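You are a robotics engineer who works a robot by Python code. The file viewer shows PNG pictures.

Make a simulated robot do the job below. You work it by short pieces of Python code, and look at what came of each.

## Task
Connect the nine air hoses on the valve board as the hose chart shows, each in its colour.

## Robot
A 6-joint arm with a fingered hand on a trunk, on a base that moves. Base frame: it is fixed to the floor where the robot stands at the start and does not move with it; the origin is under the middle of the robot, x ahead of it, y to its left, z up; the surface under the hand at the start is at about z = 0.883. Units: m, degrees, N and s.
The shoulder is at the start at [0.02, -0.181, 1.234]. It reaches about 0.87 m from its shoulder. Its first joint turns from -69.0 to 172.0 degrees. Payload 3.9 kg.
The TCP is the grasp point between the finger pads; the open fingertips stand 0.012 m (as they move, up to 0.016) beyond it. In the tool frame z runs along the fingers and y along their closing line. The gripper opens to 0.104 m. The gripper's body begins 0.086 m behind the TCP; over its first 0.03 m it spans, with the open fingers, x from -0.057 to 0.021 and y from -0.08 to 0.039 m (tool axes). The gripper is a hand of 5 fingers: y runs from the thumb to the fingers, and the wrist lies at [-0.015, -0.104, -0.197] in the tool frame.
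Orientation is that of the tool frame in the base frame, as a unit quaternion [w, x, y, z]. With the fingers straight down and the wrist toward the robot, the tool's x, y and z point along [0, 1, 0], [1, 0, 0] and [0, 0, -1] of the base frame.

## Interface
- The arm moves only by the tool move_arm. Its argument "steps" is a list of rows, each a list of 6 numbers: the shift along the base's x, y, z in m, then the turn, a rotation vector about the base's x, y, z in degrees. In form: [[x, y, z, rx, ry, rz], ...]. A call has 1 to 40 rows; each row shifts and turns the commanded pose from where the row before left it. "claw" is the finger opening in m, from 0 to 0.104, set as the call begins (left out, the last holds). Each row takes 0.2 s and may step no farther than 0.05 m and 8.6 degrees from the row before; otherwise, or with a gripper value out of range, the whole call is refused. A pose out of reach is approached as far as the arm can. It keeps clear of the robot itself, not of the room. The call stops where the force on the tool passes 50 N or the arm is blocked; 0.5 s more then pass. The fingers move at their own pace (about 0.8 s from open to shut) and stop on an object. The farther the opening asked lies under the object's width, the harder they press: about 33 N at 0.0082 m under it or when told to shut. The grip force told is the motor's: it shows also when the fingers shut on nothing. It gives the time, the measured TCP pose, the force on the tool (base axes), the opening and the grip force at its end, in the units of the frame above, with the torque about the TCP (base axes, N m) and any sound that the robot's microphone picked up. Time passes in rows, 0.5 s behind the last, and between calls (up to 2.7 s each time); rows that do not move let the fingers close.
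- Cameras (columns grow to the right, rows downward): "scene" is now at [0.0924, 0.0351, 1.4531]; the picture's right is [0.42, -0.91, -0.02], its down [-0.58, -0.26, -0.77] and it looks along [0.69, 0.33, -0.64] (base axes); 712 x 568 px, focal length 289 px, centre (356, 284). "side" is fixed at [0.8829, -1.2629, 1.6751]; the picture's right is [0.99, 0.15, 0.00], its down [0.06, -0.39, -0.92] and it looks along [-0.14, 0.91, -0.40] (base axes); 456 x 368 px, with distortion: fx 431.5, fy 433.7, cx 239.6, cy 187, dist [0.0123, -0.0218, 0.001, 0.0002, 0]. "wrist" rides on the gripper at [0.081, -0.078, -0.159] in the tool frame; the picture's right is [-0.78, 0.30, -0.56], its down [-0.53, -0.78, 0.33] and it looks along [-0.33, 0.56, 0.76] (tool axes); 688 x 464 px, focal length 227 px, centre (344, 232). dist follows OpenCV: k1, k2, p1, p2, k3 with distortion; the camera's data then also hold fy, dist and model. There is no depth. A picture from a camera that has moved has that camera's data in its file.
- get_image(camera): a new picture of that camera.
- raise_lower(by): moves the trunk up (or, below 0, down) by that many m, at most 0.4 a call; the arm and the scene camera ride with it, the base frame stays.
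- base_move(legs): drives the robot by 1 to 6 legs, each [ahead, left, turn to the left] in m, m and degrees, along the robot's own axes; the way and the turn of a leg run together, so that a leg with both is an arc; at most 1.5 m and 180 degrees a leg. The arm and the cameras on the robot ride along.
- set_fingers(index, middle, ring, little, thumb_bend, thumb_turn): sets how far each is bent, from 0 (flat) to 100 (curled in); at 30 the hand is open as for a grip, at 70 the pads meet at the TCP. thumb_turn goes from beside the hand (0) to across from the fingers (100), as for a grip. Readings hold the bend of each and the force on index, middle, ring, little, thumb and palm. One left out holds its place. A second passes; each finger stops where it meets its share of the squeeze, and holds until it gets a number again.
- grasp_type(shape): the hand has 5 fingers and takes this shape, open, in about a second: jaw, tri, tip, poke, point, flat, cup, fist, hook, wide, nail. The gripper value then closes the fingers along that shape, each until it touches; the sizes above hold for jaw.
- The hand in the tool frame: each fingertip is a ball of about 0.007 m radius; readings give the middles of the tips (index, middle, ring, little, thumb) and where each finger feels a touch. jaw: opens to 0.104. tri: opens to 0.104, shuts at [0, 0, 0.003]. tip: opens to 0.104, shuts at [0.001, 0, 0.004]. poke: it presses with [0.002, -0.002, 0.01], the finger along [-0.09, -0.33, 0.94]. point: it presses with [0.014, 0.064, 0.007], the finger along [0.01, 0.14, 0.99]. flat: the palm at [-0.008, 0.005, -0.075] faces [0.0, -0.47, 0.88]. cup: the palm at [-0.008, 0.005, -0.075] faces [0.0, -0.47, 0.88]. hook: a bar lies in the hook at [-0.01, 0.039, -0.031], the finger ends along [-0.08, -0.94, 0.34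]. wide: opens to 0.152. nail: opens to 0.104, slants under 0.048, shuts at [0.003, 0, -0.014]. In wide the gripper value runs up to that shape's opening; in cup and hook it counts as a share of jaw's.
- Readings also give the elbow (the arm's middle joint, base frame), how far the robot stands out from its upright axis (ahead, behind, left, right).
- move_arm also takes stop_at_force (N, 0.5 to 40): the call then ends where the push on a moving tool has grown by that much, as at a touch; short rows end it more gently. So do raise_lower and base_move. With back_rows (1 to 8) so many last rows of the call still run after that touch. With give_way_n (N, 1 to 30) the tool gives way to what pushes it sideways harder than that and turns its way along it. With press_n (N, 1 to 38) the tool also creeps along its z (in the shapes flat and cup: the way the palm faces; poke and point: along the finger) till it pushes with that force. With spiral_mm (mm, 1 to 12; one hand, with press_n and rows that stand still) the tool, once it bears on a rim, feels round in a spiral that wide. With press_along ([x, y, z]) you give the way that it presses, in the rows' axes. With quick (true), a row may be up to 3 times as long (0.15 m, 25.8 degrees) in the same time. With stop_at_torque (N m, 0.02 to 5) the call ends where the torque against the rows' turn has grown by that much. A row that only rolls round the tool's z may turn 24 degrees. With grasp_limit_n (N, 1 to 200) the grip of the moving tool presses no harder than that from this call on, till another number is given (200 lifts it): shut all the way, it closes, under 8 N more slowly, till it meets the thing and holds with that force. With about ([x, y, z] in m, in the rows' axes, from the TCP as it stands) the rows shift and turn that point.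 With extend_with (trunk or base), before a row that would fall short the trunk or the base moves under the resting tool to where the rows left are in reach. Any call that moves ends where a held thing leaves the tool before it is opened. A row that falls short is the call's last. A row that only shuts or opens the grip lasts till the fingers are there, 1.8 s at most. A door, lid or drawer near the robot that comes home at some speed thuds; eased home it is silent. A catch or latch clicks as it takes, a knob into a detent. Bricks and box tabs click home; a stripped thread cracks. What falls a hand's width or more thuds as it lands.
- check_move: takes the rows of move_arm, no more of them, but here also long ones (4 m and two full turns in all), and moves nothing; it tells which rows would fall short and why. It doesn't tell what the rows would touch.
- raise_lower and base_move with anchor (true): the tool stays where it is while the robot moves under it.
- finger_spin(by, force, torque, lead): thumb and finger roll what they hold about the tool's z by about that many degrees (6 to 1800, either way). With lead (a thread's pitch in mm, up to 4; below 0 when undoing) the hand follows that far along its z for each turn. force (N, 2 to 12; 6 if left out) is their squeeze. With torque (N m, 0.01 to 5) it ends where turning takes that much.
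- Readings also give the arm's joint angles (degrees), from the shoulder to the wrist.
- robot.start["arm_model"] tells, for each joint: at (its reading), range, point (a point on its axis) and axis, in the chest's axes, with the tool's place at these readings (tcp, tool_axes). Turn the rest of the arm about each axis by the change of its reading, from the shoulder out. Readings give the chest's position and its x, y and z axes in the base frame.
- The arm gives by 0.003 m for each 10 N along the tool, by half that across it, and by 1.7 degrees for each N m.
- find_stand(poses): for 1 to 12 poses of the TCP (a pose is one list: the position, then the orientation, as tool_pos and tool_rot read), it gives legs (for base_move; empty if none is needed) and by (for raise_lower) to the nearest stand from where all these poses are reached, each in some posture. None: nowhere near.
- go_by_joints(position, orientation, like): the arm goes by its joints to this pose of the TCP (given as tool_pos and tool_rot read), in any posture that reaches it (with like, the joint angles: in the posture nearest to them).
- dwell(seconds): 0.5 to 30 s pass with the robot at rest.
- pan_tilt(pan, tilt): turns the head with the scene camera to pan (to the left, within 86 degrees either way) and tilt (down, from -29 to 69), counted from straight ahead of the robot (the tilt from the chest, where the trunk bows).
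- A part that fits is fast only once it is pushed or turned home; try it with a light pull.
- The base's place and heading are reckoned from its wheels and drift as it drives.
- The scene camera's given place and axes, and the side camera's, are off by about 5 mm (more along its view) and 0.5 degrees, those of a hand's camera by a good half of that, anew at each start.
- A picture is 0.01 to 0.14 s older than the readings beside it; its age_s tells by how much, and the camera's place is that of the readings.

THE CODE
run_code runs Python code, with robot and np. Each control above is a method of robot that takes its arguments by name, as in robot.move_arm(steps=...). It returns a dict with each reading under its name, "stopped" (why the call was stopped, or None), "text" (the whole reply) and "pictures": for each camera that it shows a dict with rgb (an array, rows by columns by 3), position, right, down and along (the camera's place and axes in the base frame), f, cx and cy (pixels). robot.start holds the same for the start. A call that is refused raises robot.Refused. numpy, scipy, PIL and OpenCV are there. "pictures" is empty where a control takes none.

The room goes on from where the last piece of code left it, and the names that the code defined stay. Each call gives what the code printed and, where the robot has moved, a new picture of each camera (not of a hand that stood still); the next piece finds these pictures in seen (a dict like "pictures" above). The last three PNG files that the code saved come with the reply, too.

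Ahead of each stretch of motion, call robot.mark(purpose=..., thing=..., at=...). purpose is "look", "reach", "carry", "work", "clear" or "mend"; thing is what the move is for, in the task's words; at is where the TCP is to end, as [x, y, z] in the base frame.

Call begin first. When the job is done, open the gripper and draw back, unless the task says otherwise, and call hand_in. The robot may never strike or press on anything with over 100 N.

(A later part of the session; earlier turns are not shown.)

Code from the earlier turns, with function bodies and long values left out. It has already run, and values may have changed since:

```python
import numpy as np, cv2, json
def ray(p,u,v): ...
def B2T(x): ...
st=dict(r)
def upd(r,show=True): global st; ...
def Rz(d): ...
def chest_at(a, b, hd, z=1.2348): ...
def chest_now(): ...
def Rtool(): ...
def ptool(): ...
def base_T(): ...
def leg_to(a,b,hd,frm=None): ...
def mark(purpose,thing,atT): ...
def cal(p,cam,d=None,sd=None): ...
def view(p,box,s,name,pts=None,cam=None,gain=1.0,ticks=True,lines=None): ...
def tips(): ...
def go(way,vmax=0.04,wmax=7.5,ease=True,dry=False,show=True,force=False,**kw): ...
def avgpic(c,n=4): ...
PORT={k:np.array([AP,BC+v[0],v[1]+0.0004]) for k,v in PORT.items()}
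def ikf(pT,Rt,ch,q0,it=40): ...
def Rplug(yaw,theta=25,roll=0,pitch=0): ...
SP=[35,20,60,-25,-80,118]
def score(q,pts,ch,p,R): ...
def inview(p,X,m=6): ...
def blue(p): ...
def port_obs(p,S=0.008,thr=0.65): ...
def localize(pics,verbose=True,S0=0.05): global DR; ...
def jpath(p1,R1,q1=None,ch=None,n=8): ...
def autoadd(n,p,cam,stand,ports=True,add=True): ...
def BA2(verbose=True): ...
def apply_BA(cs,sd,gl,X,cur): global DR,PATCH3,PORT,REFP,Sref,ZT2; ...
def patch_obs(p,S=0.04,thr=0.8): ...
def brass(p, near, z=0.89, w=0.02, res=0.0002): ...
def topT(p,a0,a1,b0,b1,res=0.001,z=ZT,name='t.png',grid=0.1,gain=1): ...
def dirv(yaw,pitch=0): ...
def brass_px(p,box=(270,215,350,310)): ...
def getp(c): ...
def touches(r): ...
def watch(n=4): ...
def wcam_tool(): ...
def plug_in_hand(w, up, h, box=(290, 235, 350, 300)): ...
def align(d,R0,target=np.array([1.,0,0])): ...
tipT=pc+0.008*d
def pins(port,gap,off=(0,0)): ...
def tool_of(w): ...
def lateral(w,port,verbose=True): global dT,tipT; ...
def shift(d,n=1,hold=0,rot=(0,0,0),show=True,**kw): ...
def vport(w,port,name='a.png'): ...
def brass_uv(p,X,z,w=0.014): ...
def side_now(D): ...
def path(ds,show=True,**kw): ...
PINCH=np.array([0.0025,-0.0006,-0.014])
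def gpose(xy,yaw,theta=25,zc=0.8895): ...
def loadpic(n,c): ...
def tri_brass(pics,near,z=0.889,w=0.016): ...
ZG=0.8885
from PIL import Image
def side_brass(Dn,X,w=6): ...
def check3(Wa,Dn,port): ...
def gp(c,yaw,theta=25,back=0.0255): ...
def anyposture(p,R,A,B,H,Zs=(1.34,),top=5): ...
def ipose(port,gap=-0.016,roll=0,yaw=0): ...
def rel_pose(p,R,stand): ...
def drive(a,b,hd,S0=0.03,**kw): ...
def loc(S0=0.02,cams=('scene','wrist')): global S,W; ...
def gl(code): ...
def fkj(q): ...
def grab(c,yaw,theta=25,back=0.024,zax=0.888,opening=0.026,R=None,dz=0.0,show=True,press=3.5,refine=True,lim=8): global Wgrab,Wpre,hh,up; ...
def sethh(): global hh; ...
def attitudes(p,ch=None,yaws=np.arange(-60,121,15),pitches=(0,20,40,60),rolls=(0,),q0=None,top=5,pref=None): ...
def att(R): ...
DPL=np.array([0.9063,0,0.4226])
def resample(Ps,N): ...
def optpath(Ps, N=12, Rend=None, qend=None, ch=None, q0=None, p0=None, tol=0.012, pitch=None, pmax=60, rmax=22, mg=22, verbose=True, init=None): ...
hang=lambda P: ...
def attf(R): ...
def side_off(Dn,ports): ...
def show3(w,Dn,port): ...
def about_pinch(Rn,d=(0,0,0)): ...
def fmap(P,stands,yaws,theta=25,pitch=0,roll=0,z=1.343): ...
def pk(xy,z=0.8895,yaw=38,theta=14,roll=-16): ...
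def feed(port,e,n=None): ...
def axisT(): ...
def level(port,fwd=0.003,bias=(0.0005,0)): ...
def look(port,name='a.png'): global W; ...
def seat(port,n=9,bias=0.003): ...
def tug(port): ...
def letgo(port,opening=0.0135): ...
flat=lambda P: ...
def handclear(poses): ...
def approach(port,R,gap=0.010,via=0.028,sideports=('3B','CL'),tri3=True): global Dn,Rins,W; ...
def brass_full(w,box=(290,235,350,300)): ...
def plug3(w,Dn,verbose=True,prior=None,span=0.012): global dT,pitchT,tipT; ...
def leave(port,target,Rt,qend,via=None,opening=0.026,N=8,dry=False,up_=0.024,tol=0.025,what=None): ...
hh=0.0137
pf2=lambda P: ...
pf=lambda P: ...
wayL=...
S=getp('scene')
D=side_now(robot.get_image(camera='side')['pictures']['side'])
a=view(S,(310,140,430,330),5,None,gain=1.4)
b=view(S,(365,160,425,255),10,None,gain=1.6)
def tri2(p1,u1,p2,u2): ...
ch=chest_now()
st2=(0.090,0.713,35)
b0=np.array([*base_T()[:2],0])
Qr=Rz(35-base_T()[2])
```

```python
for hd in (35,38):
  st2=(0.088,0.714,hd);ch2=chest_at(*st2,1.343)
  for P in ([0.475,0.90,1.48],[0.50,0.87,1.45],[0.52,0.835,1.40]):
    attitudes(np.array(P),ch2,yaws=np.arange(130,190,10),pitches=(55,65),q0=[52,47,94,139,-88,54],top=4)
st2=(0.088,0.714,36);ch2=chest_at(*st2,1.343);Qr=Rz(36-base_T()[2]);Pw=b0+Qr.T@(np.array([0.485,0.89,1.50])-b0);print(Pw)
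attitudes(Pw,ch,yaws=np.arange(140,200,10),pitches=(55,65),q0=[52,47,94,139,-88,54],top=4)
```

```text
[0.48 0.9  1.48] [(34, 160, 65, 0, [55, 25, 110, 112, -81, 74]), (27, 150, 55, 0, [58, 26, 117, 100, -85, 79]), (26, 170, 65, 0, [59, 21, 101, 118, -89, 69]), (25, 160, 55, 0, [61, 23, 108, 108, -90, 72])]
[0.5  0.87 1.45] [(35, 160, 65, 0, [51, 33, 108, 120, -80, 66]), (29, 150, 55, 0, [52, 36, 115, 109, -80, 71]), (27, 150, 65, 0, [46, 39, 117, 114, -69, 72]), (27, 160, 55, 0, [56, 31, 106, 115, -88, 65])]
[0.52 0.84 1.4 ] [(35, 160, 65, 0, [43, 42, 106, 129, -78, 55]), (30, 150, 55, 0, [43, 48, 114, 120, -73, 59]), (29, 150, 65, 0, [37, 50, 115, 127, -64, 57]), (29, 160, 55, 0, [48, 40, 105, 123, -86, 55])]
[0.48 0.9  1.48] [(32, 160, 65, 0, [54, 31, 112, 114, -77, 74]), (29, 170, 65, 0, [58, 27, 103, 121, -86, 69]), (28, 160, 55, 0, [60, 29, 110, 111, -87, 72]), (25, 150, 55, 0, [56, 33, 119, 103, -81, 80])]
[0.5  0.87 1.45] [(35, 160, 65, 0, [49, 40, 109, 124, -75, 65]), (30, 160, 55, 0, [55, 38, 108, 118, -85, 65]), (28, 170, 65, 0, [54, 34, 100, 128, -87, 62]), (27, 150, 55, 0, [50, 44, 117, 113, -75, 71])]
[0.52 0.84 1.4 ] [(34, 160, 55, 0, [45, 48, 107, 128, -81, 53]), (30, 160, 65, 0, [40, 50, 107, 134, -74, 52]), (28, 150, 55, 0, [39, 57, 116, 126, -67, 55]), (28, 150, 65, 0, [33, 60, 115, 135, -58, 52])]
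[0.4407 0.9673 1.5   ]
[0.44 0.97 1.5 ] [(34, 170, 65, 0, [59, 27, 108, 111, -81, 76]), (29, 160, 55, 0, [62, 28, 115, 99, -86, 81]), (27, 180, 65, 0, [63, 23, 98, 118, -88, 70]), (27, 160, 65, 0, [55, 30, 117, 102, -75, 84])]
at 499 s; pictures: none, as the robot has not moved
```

```python
r=upd(robot.base_move(legs=[leg_to(0.094,0.712,36)],anchor=True))
S=getp('scene');localize([S],S0=0.02)
ch=chest_now()
RA=Rplug(160,pitch=65)
wayA=[(np.array([0.56,0.85,1.515]),RA),(np.array([0.495,0.895,1.495]),RA),(np.array([0.490,0.88,1.455]),RA),(np.array([0.52,0.835,1.40]),Rplug(158,pitch=63)),(np.array([0.565,0.77,1.35]),Rplug(156,pitch=58))]
go(wayA,vmax=0.022)
S=getp('scene');D=side_now(robot.get_image(camera='side')['pictures']['side'])
topT(S,0.40,0.90,0.45,1.03,0.0006,z=0.885,name='t.png',gain=1.6,grid=0.05);view(D,(160,50,290,200),6,'b.png',gain=1.3)
```

```text
t 502.1 stop None T [0.638  0.769  1.5226] F [ 0.5566 -0.2453 -0.8   ] M [ 0.0097 -0.0025  0.    ] gap 0.0069 gf 8.1 ff [8.2, 0.0, 0.1, 0.0, 7.7, 0.1] q [77.1, 38.8, 0.0, 66.1, 123.4, -103.4, 57.1]
{'touch': [[0.0002, 0.004, -0.0097], None, None, None, [0.0015, -0.0086, -0.0127]]}
drift [-24.2  -0.1] -1.82 n 17 rms 0.12 base [ 0.098  0.71  36.285]
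rows 20 err 0.0 qmin [  36.   27.   68.  113. -102.   40.] qmax [ 76.  57. 111. 137. -76.  73.] qend [ 36.  57. 101. 137. -80.  40.] step 5.0 elbow minz 1.185 wrist max a,b 0.782 0.725
    hand a<=0.741 (end 0.676) z>=1.299 b<=0.934 | cam a<=0.775
t 507.5 stop None T [0.5647 0.7705 1.3499] F [ 0.2184 -0.3637 -0.4   ] M [0.0485 0.0291 0.    ] gap 0.0066 gf 7.6 ff [7.3, 0.0, 0.0, 0.0, 6.6, 0.1] q [36.4, 57.0, 0.0, 100.9, 136.9, -79.2, 40.4]
{'touch': [[0.0008, 0.0044, -0.0095], None, None, None, [0.0021, -0.0082, -0.012]], "joints allow a turn about the tool's z of": [50.0, -80.0]}
at 509 s; pictures: scene, wrist, side, t.png, b.png
```

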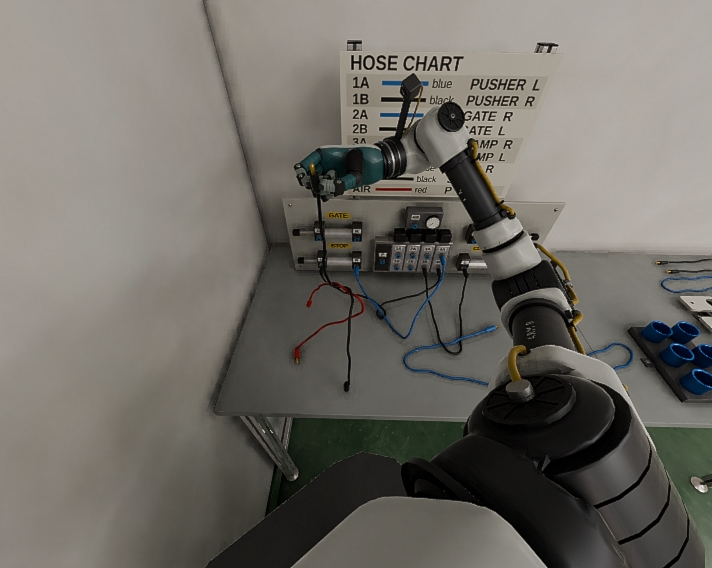

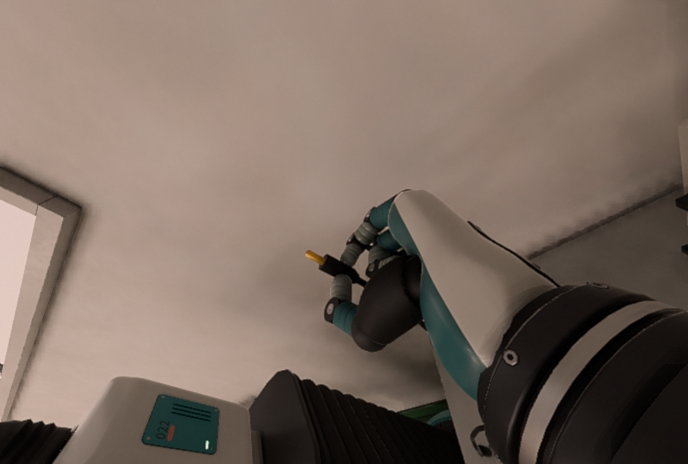

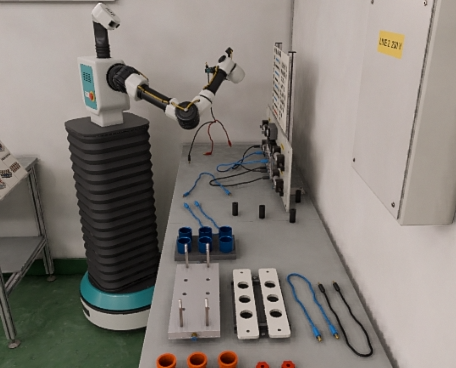

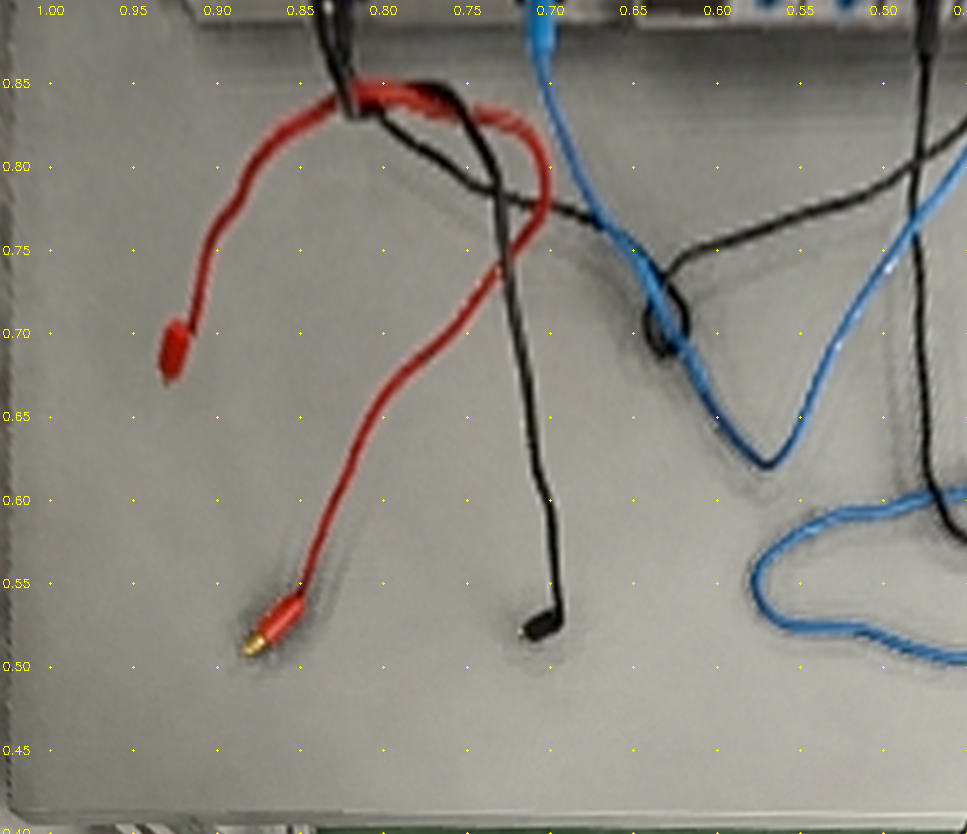

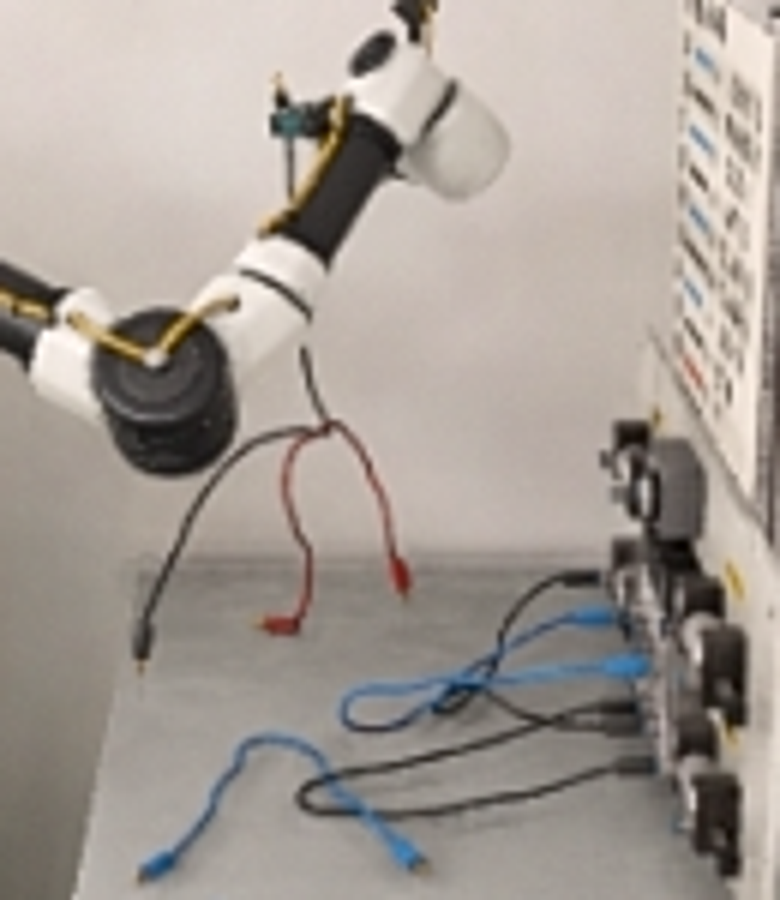

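```python
S=getp('scene');D=side_now(robot.get_image(camera='side')['pictures']['side'])
a=view(S,(280,260,380,400),6,'a.png',gain=1.4);view(D,(170,100,250,175),10,'b.png',gain=1.3)
print(tri2(S,(346,390),D,(183.5,162)),tri2(S,(309,307),D,(227.5,150)),tri2(S,(335,286),D,(214,121)))
```

```text
(array([0.4488, 0.721 , 0.8994]), np.float64(0.028413829593606325)) (array([0.6796, 0.8348, 0.9232]), np.float64(0.022566797221128844)) (array([0.6028, 0.7497, 1.1033]), np.float64(0.005500051061547325))
at 511 s; pictures: a.png, b.png
```

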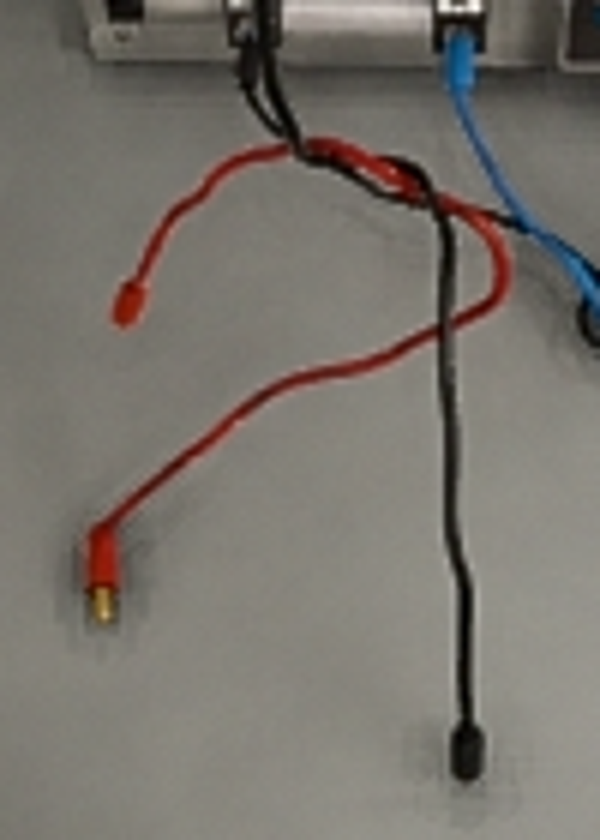

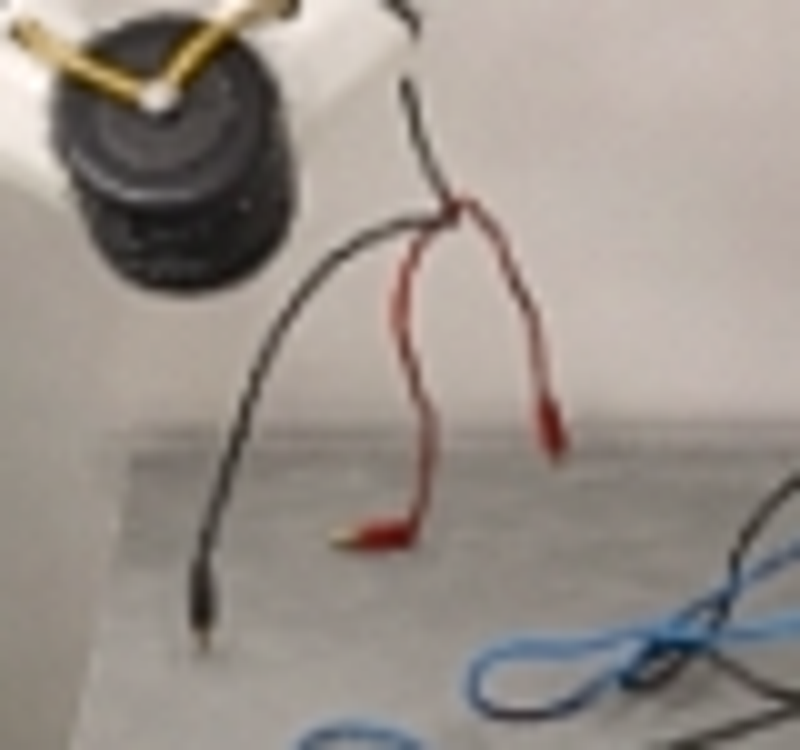

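```python
ch=chest_now();mid=np.array([0.72,0.565,1.025]);Rmid=Rplug(18,pitch=5);qmid,e_,pts=ikf(mid,Rmid,ch,SP);print(qmid.round(),e_,score(qmid,pts,ch,mid,Rmid))
pf2=lambda P: float(np.clip((P[2]-1.05)/0.30*58,5,58))
wayB,Q=optpath([[0.615,0.735,1.30],[0.66,0.68,1.20],[0.685,0.62,1.10],mid],N=16,Rend=Rmid,qend=qmid,pitch=pf2,tol=0.012,rmax=35,wp=25)
go(wayB,vmax=0.025,dry=True)
```

```text
[   5.   28.  110.  -17. -102.  114.] 5.7822386367044225e-06 13.335276717297006
[0.579 0.76  1.337] [151  53   5] [ 35  60 101 132 -80  42] off 0.001 clr 0.31
[0.596 0.749 1.32 ] [145  47   9] [ 34  63 102 127 -81  45] off 0.001 clr 0.32
[0.612 0.737 1.302] [139  41  14] [ 33  66 103 121 -81  48] off 0.001 clr 0.33
[0.624 0.726 1.282] [132  34  18] [ 31  68 106 114 -82  52] off 0.001 clr 0.34
[0.634 0.714 1.26 ] [125  26  21] [ 29  70 109 106 -83  56] off 0.001 clr 0.34
[0.644 0.703 1.238] [115  18  23] [ 27  70 113  97 -85  62] off 0.002 clr 0.34
[0.653 0.691 1.217] [105   9  22] [ 24  71 117  87 -87  69] off 0.002 clr 0.34
[0.662 0.678 1.195] [95  2 20] [ 19  71 121  76 -88  76] off 0.002 clr 0.34
[0.669 0.665 1.172] [85 -3 16] [ 14  70 125  64 -90  84] off 0.003 clr 0.33
[0.675 0.653 1.15 ] [77 -5 12] [  9  68 128  53 -92  90] off 0.004 clr 0.31
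[0.681 0.64  1.127] [69 -5  7] [  3  64 130  40 -93  96] off 0.004 clr 0.29
[0.687 0.625 1.105] [62 -4  4] [ -1  59 130  28 -94 100] off 0.004 clr 0.27
[0.694 0.611 1.084] [53 -1  1] [ -4  53 128  16 -94 104] off 0.003 clr 0.25
[0.703 0.595 1.064] [44  3  1] [ -3  45 124   5 -95 107] off 0.002 clr 0.22
[0.714 0.579 1.044] [32  5  1] [  0  36 118  -6 -97 110] off 0.003 clr 0.2
[0.72  0.565 1.025] [18  5  0] [   5   28  110  -17 -102  114] off 0.0 clr 0.17
rows 23 err 0.0 qmin [  -3.   28.  100.  -17. -102.   41.] qmax [ 36.  71. 130. 135. -80. 114.] qend [   5.   28.  110.  -17. -102.  114.] step 11.0 elbow minz 1.055 wrist max a,b 0.703 0.63
    hand a<=0.742 (end 0.729) z>=1.030 b<=0.805 | cam a<=0.700
would fall short: row 15, 16, 17 (row 15: the arm can't take that pose from this posture; short by 0.013 m and 4.0 degrees; another posture of the arm reaches the last pose; with extend_with the robot looks for a place from which the rows are in reach)
fingertips at the last pose, as now bent (base frame): [[0.588, 0.713, 1.039], [0.554, 0.705, 1.072], [0.538, 0.698, 1.07], [0.526, 0.693, 1.068], [0.575, 0.731, 1.04]]
at 511 s; pictures: scene, wrist, side
```

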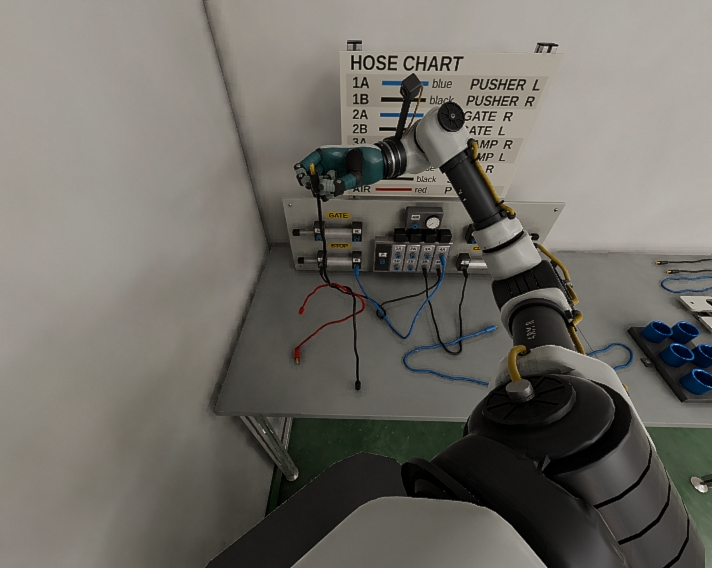

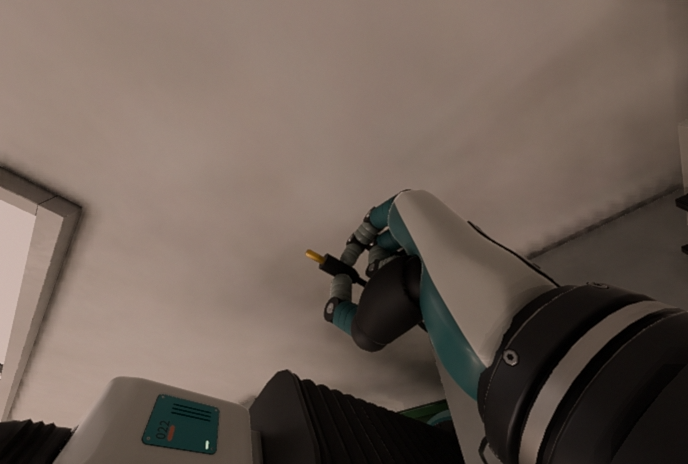

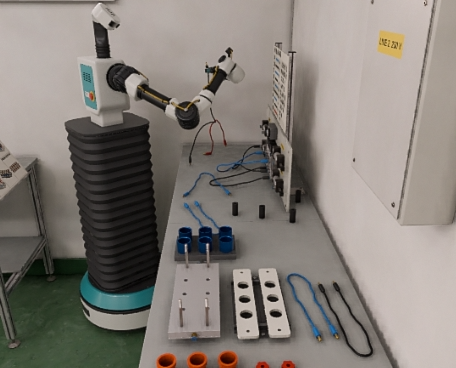

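```python
mid=np.array([0.745,0.56,1.015]);Rmid=Rplug(14,pitch=3);qmid,e_,pts=ikf(mid,Rmid,ch,SP);print(qmid.round(),e_,score(qmid,pts,ch,mid,Rmid))
wayB,Q=optpath([[0.625,0.735,1.30],[0.69,0.69,1.20],[0.725,0.635,1.10],mid],N=16,Rend=Rmid,qend=qmid,pitch=pf2,tol=0.012,rmax=35,wp=25)
go(wayB,vmax=0.025,wmax=6.5,dry=True)
```

```text
[  11.   27.  101.  -18. -101.  114.] 9.114079211268603e-07 13.61856537027343
[0.582 0.76  1.337] [150  53   4] [ 35  61 101 132 -79  42] off 0.001 clr 0.31
[0.602 0.749 1.32 ] [144  48   8] [ 34  64 102 127 -79  43] off 0.001 clr 0.32
[0.621 0.738 1.303] [138  42  11] [ 32  67 103 121 -78  46] off 0.001 clr 0.33
[0.637 0.728 1.282] [132  36  14] [ 30  69 104 115 -78  49] off 0.001 clr 0.34
[0.652 0.718 1.26 ] [125  30  17] [ 28  70 107 107 -78  52] off 0.001 clr 0.34
[0.666 0.708 1.238] [117  22  18] [ 25  70 109  98 -78  57] off 0.001 clr 0.34
[0.68  0.698 1.216] [109  15  18] [ 23  70 112  88 -79  62] off 0.001 clr 0.34
[0.693 0.687 1.193] [100   9  16] [ 19  69 115  77 -80  68] off 0.001 clr 0.34
[0.702 0.674 1.169] [92  3 14] [ 16  67 118  65 -82  74] off 0.002 clr 0.33
[0.711 0.662 1.145] [83  0 11] [ 12  64 120  53 -85  80] off 0.002 clr 0.31
[0.718 0.648 1.122] [74 -2  8] [  8  59 121  41 -87  86] off 0.002 clr 0.29
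[0.725 0.634 1.099] [64 -1  5] [  5  53 121  28 -89  91] off 0.0 clr 0.27
[0.731 0.616 1.077] [54  1  3] [  4  47 119  16 -92  97] off 0.001 clr 0.25
[0.737 0.597 1.056] [42  2  2] [  4  40 115   5 -94 102] off 0.002 clr 0.22
[0.744 0.578 1.035] [28  3  2] [  7  33 109  -7 -97 108] off 0.004 clr 0.2
[0.745 0.56  1.015] [14  3  0] [  11   27  101  -18 -101  114] off 0.0 clr 0.17
rows 26 err 0.0 qmin [   4.   27.  100.  -18. -101.   40.] qmax [ 36.  70. 121. 135. -78. 114.] qend [  11.   27.  101.  -18. -101.  114.] step 9.0 elbow minz 1.059 wrist max a,b 0.704 0.636
    hand a<=0.780 (end 0.754) z>=1.022 b<=0.805 | cam a<=0.737
at 511 s; pictures: scene, wrist, side
```

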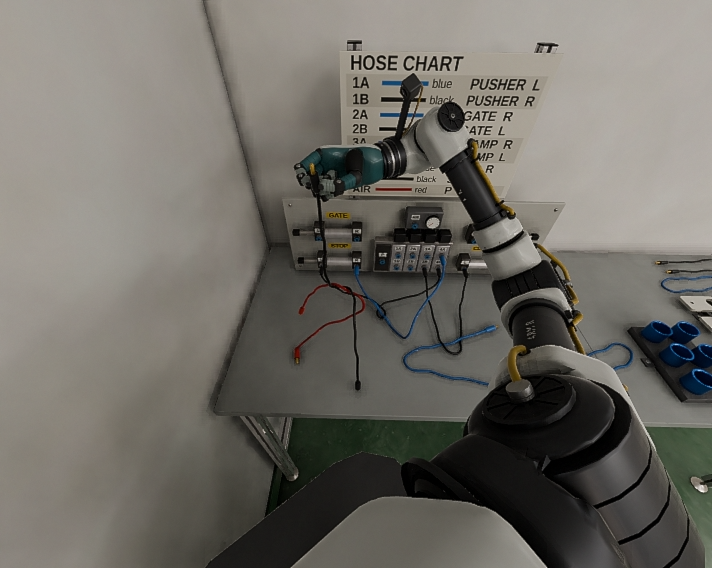

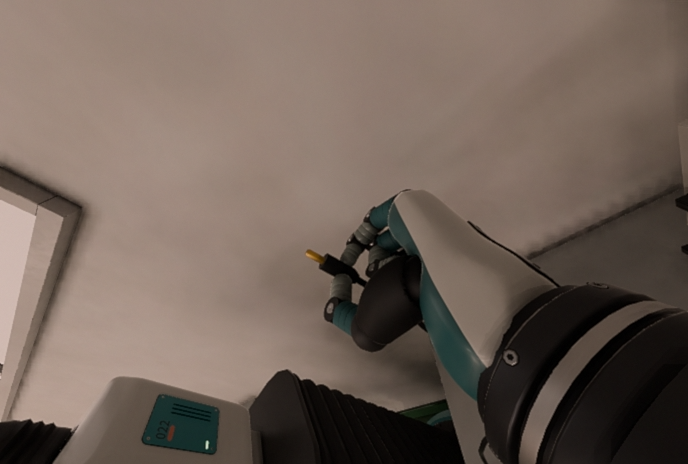

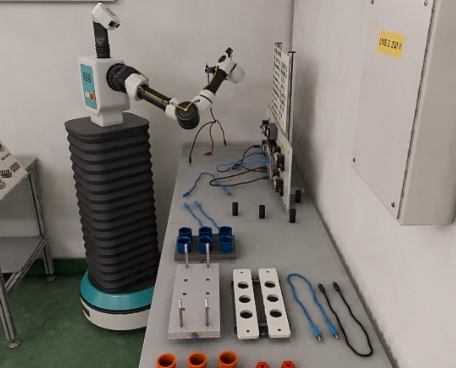

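```python
go(wayB,vmax=0.025,wmax=6.5)
S=getp('scene');W=getp('wrist');D=side_now(robot.get_image(camera='side')['pictures']['side'])
topT(S,0.40,0.90,0.45,1.03,0.0006,z=0.885,name='t.png',gain=1.6,grid=0.05);view(D,(160,90,290,200),7,'b.png',gain=1.3);view(W,(280,230,380,315),8,'a.png',gain=2.5)
```

```text
rows 26 err 0.0 qmin [   4.   27.  100.  -18. -101.   40.] qmax [ 36.  70. 121. 135. -78. 114.] qend [  11.   27.  101.  -18. -101.  114.] step 9.0 elbow minz 1.059 wrist max a,b 0.704 0.636
    hand a<=0.780 (end 0.754) z>=1.022 b<=0.805 | cam a<=0.737
t 517.9 stop None T [0.7456 0.5587 1.0157] F [ 0.1698 -0.1455 -0.6   ] M [ 0.0121  0.0073 -0.02  ] gap 0.007 gf 2.9 ff [4.6, 0.0, 0.0, 0.0, 5.0, 0.0] q [10.5, 27.9, 0.0, 102.0, -16.9, -102.1, 113.7]
{'touch': [[0.0004, 0.0042, -0.0087], None, None, None, [0.0012, -0.0088, -0.0105]], "joints allow a turn about the tool's z of": [20.0, -80.0]}
at 518 s; pictures: scene, wrist, side, t.png, b.png, a.png
```

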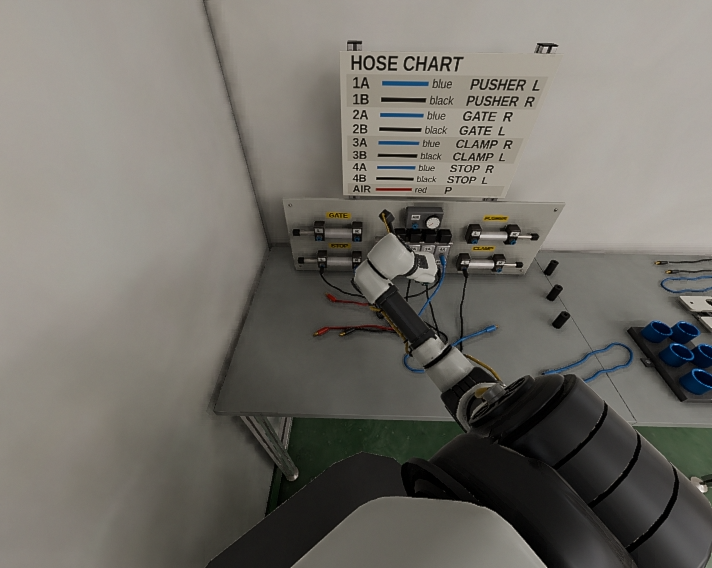

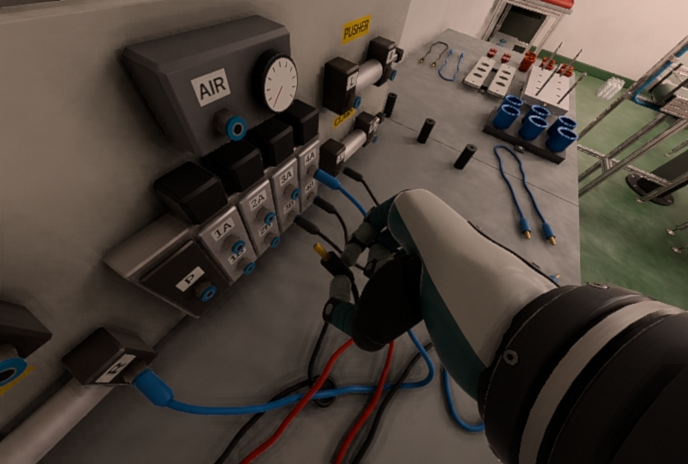

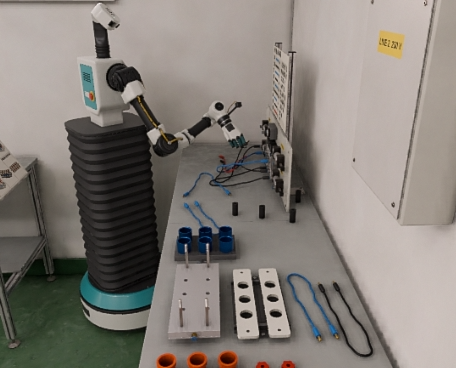

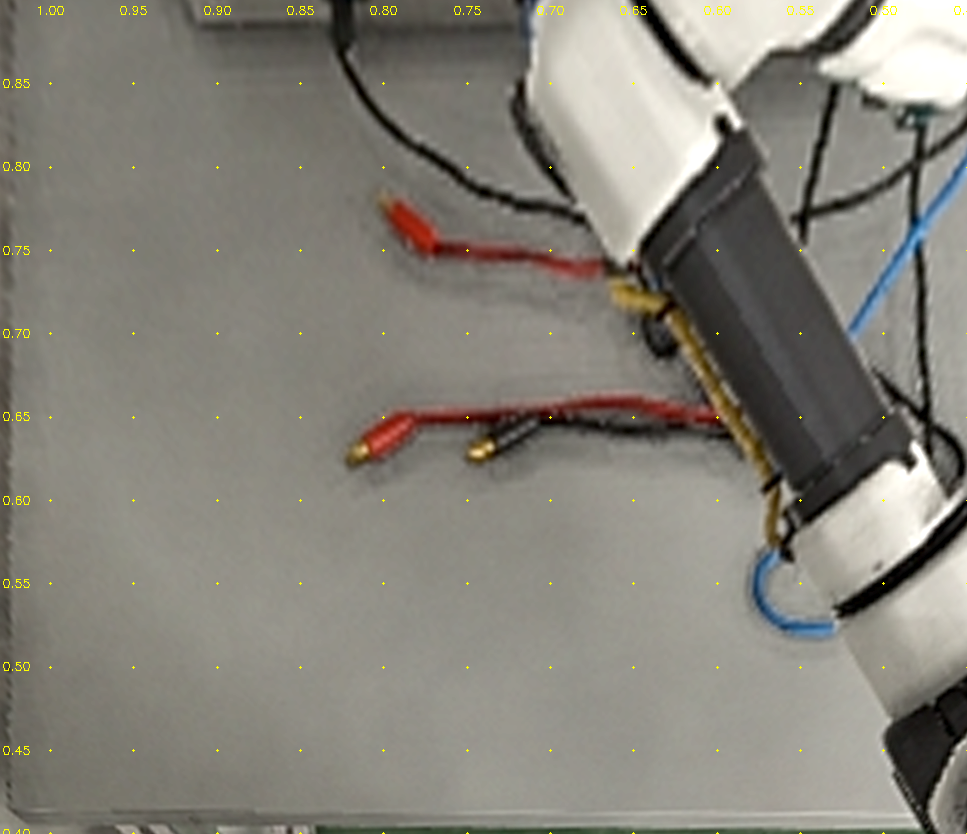

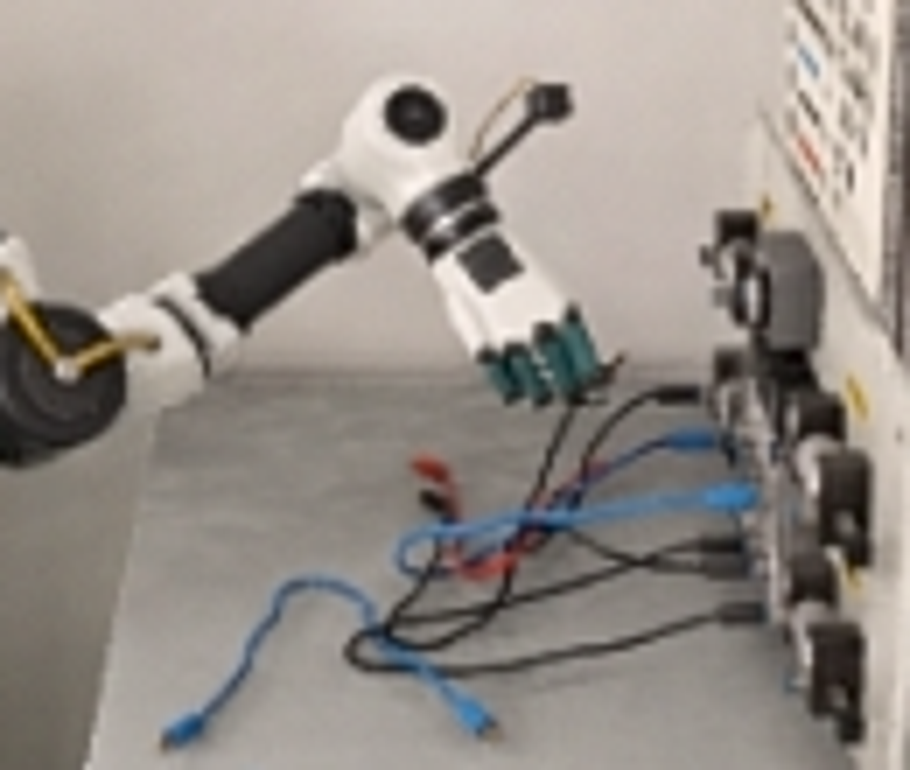

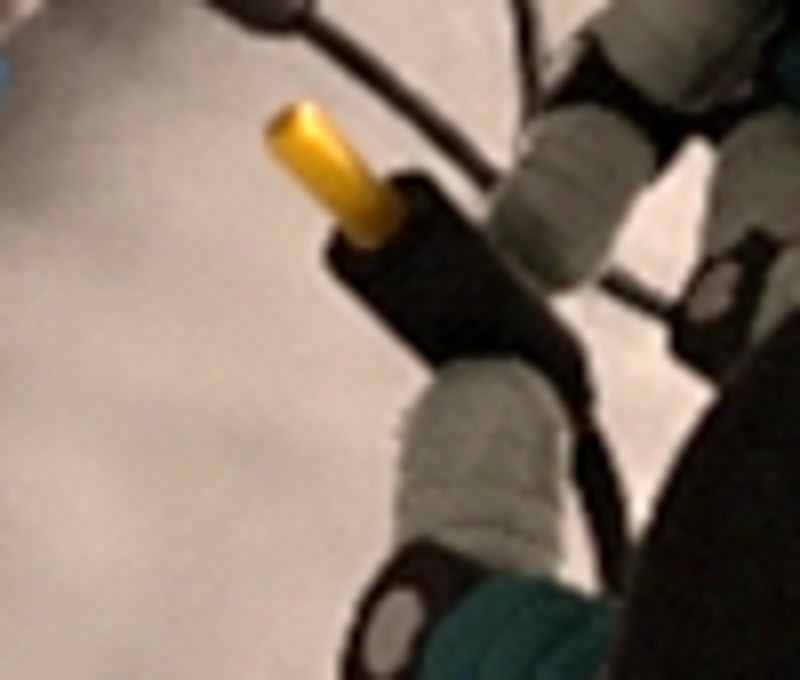

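```python
W=cal(avgpic('wrist',2),'wrist');Dn=side_now(avgpic('side',6));S=getp('scene');localize([S,W],S0=0.01);Dn=side_now(avgpic('side',6))
sethh();print(hh,st['touch'],brass_px(W,(295,232,350,290)))
x=plug3(W,Dn,prior=0.018);print((x-PORT['2B'])*1000,tipT,dT);show3(W,Dn,'2B')
```

```text
drift [-23.1  -2.7] -1.69 n 35 rms 0.27 base [ 0.097  0.707 36.415]
0.009828166272888466 [[0.0004, 0.0042, -0.0087], None, None, None, [0.0012, -0.0088, -0.0105]] (array([321.9, 252. ]), np.float64(46.8), array([ 7.3, 19.1]))
brass(tool) [ 0.0284 -0.0027 -0.0197] L 0.0288 q 7.7 in-hand pitch 45.2 world yaw,pitch [12.6 48.1]
[-78.3193  29.509  112.9849] [ 0.0355 -0.0025 -0.0222] [ 0.9388  0.0177 -0.3441]
at 518 s; pictures: a.png
```

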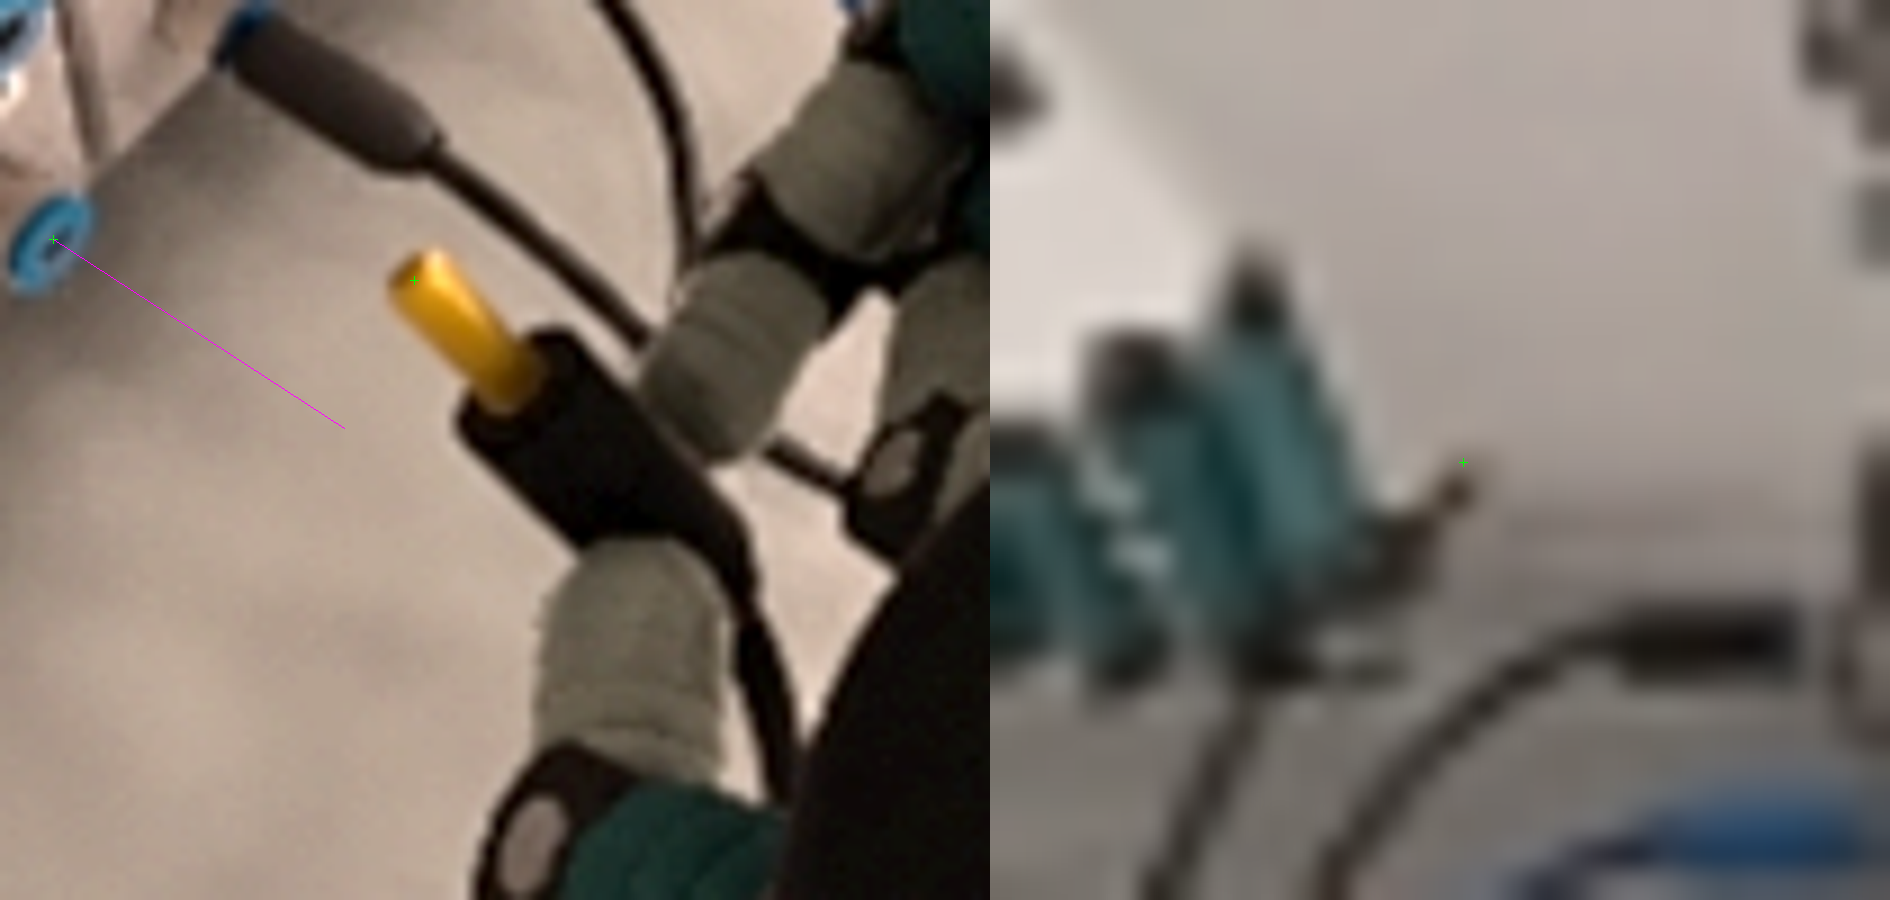

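```python
Rn=Rplug(3,23);pT=np.array([0.795,0.575,ZG])-Rn@PINCH
mark('mend','level the black plug on the table and grip it anew',pT)
go([(np.array([0.78,0.57,0.955]),Rplug(6,24)),(pT+[0,0,0.022],Rn)],vmax=0.025)
r=path([[0.0005,0,-0.003]]*8,stop_at_force=2.5);print(tips()[[0,4]],touches(r))
W=getp('wrist');view(W,(270,215,390,325),8,'a.png',gain=2.5)
```

```text
rows 7 err 0.0 qmin [  12.   18.   60.  -27. -101.  114.] qmax [ 27.  27.  99. -18. -86. 125.] qend [ 27.  18.  60. -27. -86. 125.] step 8.0 elbow minz 1.057 wrist max a,b 0.702 0.674
    hand a<=0.805 (end 0.805) z>=0.908 b<=0.634 | cam a<=0.822
t 519.7 stop None T [0.7977 0.5768 0.8944] F [ 0.2923 -0.4843 -0.1   ] M [-0.0024 -0.0097  0.    ] gap 0.0064 gf 3.5 ff [3.4, 0.0, 0.0, 0.0, 3.7, 0.0] q [26.1, 17.8, 0.0, 60.5, -26.9, -86.5, 124.8]
{'touch': [[0.005, 0.0041, -0.0105], None, None, None, [0.0028, -0.0083, -0.011]], "joints allow a turn about the tool's z of": [60.0, -270.0]}
t 522.0 stop stopped in row 8: the force on the tool changed by as much as was asked; the commanded pose now lies on the row's line, as far along as the tool got T [0.8016 0.576  0.8777] F [-0.4385  0.7265  0.9   ] M [-0.0002  0.0825 -0.02  ] gap 0.0064 gf 5.4 ff [5.9, 0.1, 0.1, 0.0, 6.1, 0.0] q [27.0, 17.4, 0.0, 55.8, -27.5, -83.2, 126.5]
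{'touch': [[0.0045, 0.0052, -0.0086], None, None, None, [0.0037, -0.0083, -0.0117]], "joints allow a turn about the tool's z of": [60.0, -230.0], 'stopped in row 8': "the force on the tool changed by as much as was asked; the commanded pose now lies on the row's line, as far along as the tool got"}
[[0.8007 0.5668 0.8909]
 [0.7973 0.589  0.8926]] [[0.8027, 0.5708, 0.8874], None, None, None, [0.8, 0.5842, 0.8899]]
at 522 s; pictures: scene, wrist, side, a.png
```

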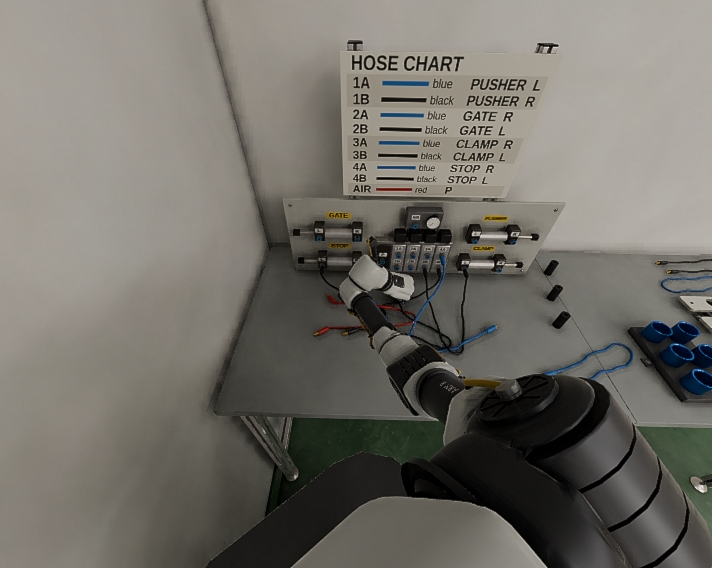

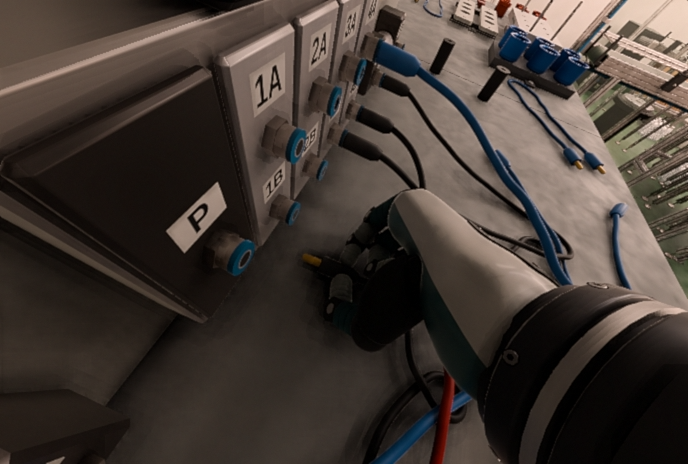

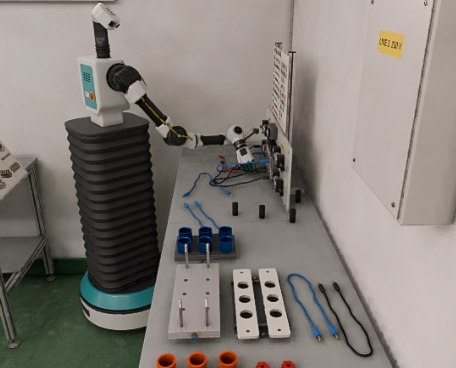

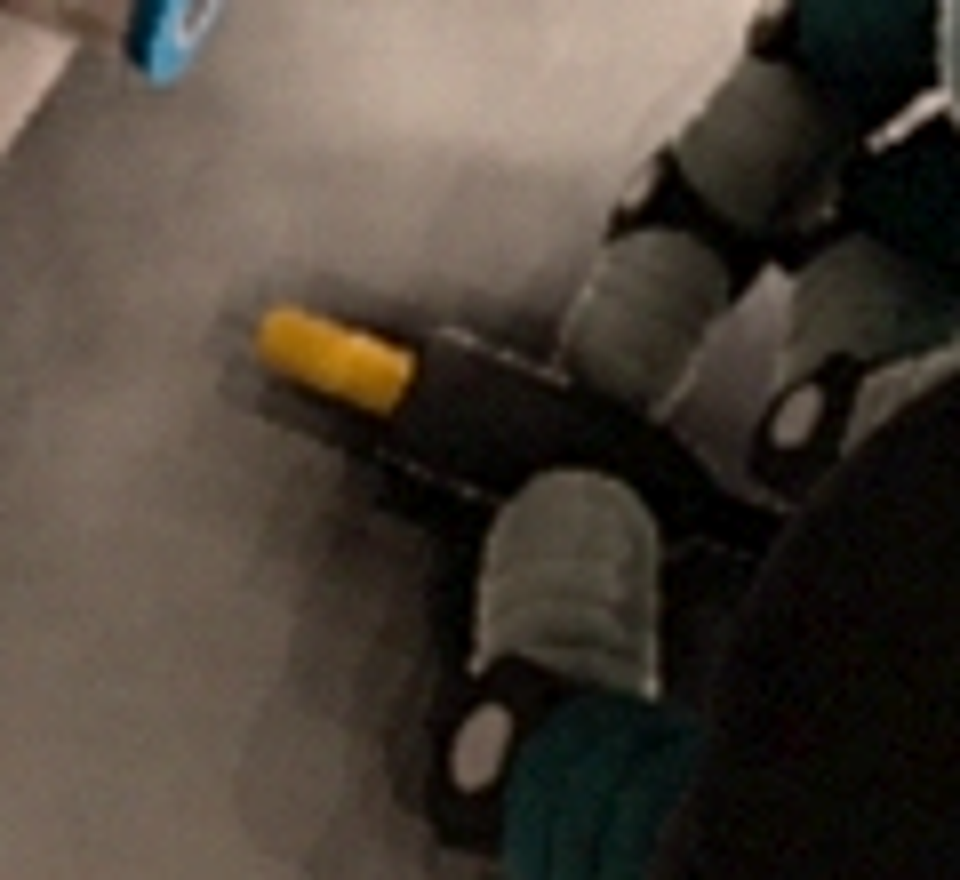

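```python
def regrip_down(fwd=0.003,opening=0.023):
    d=Rtool()@DPL;d[2]=0;d/=np.linalg.norm(d)
    r=path([[0,0,0],d*fwd/2,d*fwd/2],claw=opening,show=False)
    W0=getp('wrist');print('open',brass_px(W0,(285,235,350,300)))
    r=path([[0,0,-0.0015]]*6,stop_at_force=3.5,show=False);print('down',bool(r['stopped']),ptool().round(4),r['finger forces'])
    r=path([[0,0,0]]*5,claw=0,grasp_limit_n=8,press_n=3.5,press_along=[0,0,-1]);print(tips()[[0,4]],touches(r))
    W1=getp('wrist');print(brass_px(W1,(285,235,350,300)))
    Image.fromarray(np.hstack([view(w,(280,230,380,315),8,None,gain=2.5) for w in (W0,W1)])).save('a.png')
regrip_down()
```

```text
open (array([290. , 267.5]), np.float64(22.7), array([ 9.1, 10.3]))
down True [0.8052 0.5767 0.874 ] [0.0, 0.0, 0.0, 0.0, 0.3, 0.0]
t 528.4 stop None T [0.8048 0.5765 0.8731] F [-0.5792 -1.0929  2.    ] M [0.0242 0.0146 0.01  ] gap 0.0009 gf 8.3 ff [1.4, 0.0, 0.0, 0.1, 1.6, 0.0] q [27.9, 17.3, 0.0, 53.5, -27.9, -81.7, 127.0]
{'mean force': [-0.24, -0.49, 3.47], 'touch': [[0.0019, 0.0052, -0.0091], None, None, None, [0.0019, -0.0063, -0.0077]], "joints allow a turn about the tool's z of": [50.0, -220.0]}
[[0.8024 0.5718 0.8877]
 [0.801  0.588  0.8885]] [[0.8033, 0.5712, 0.8822], None, None, None, [0.8032, 0.5827, 0.8809]]
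(array([291.9, 253.8]), np.float64(15.5), array([ 8.8, 13.8]))
at 528 s; pictures: scene, wrist, side, a.png
```

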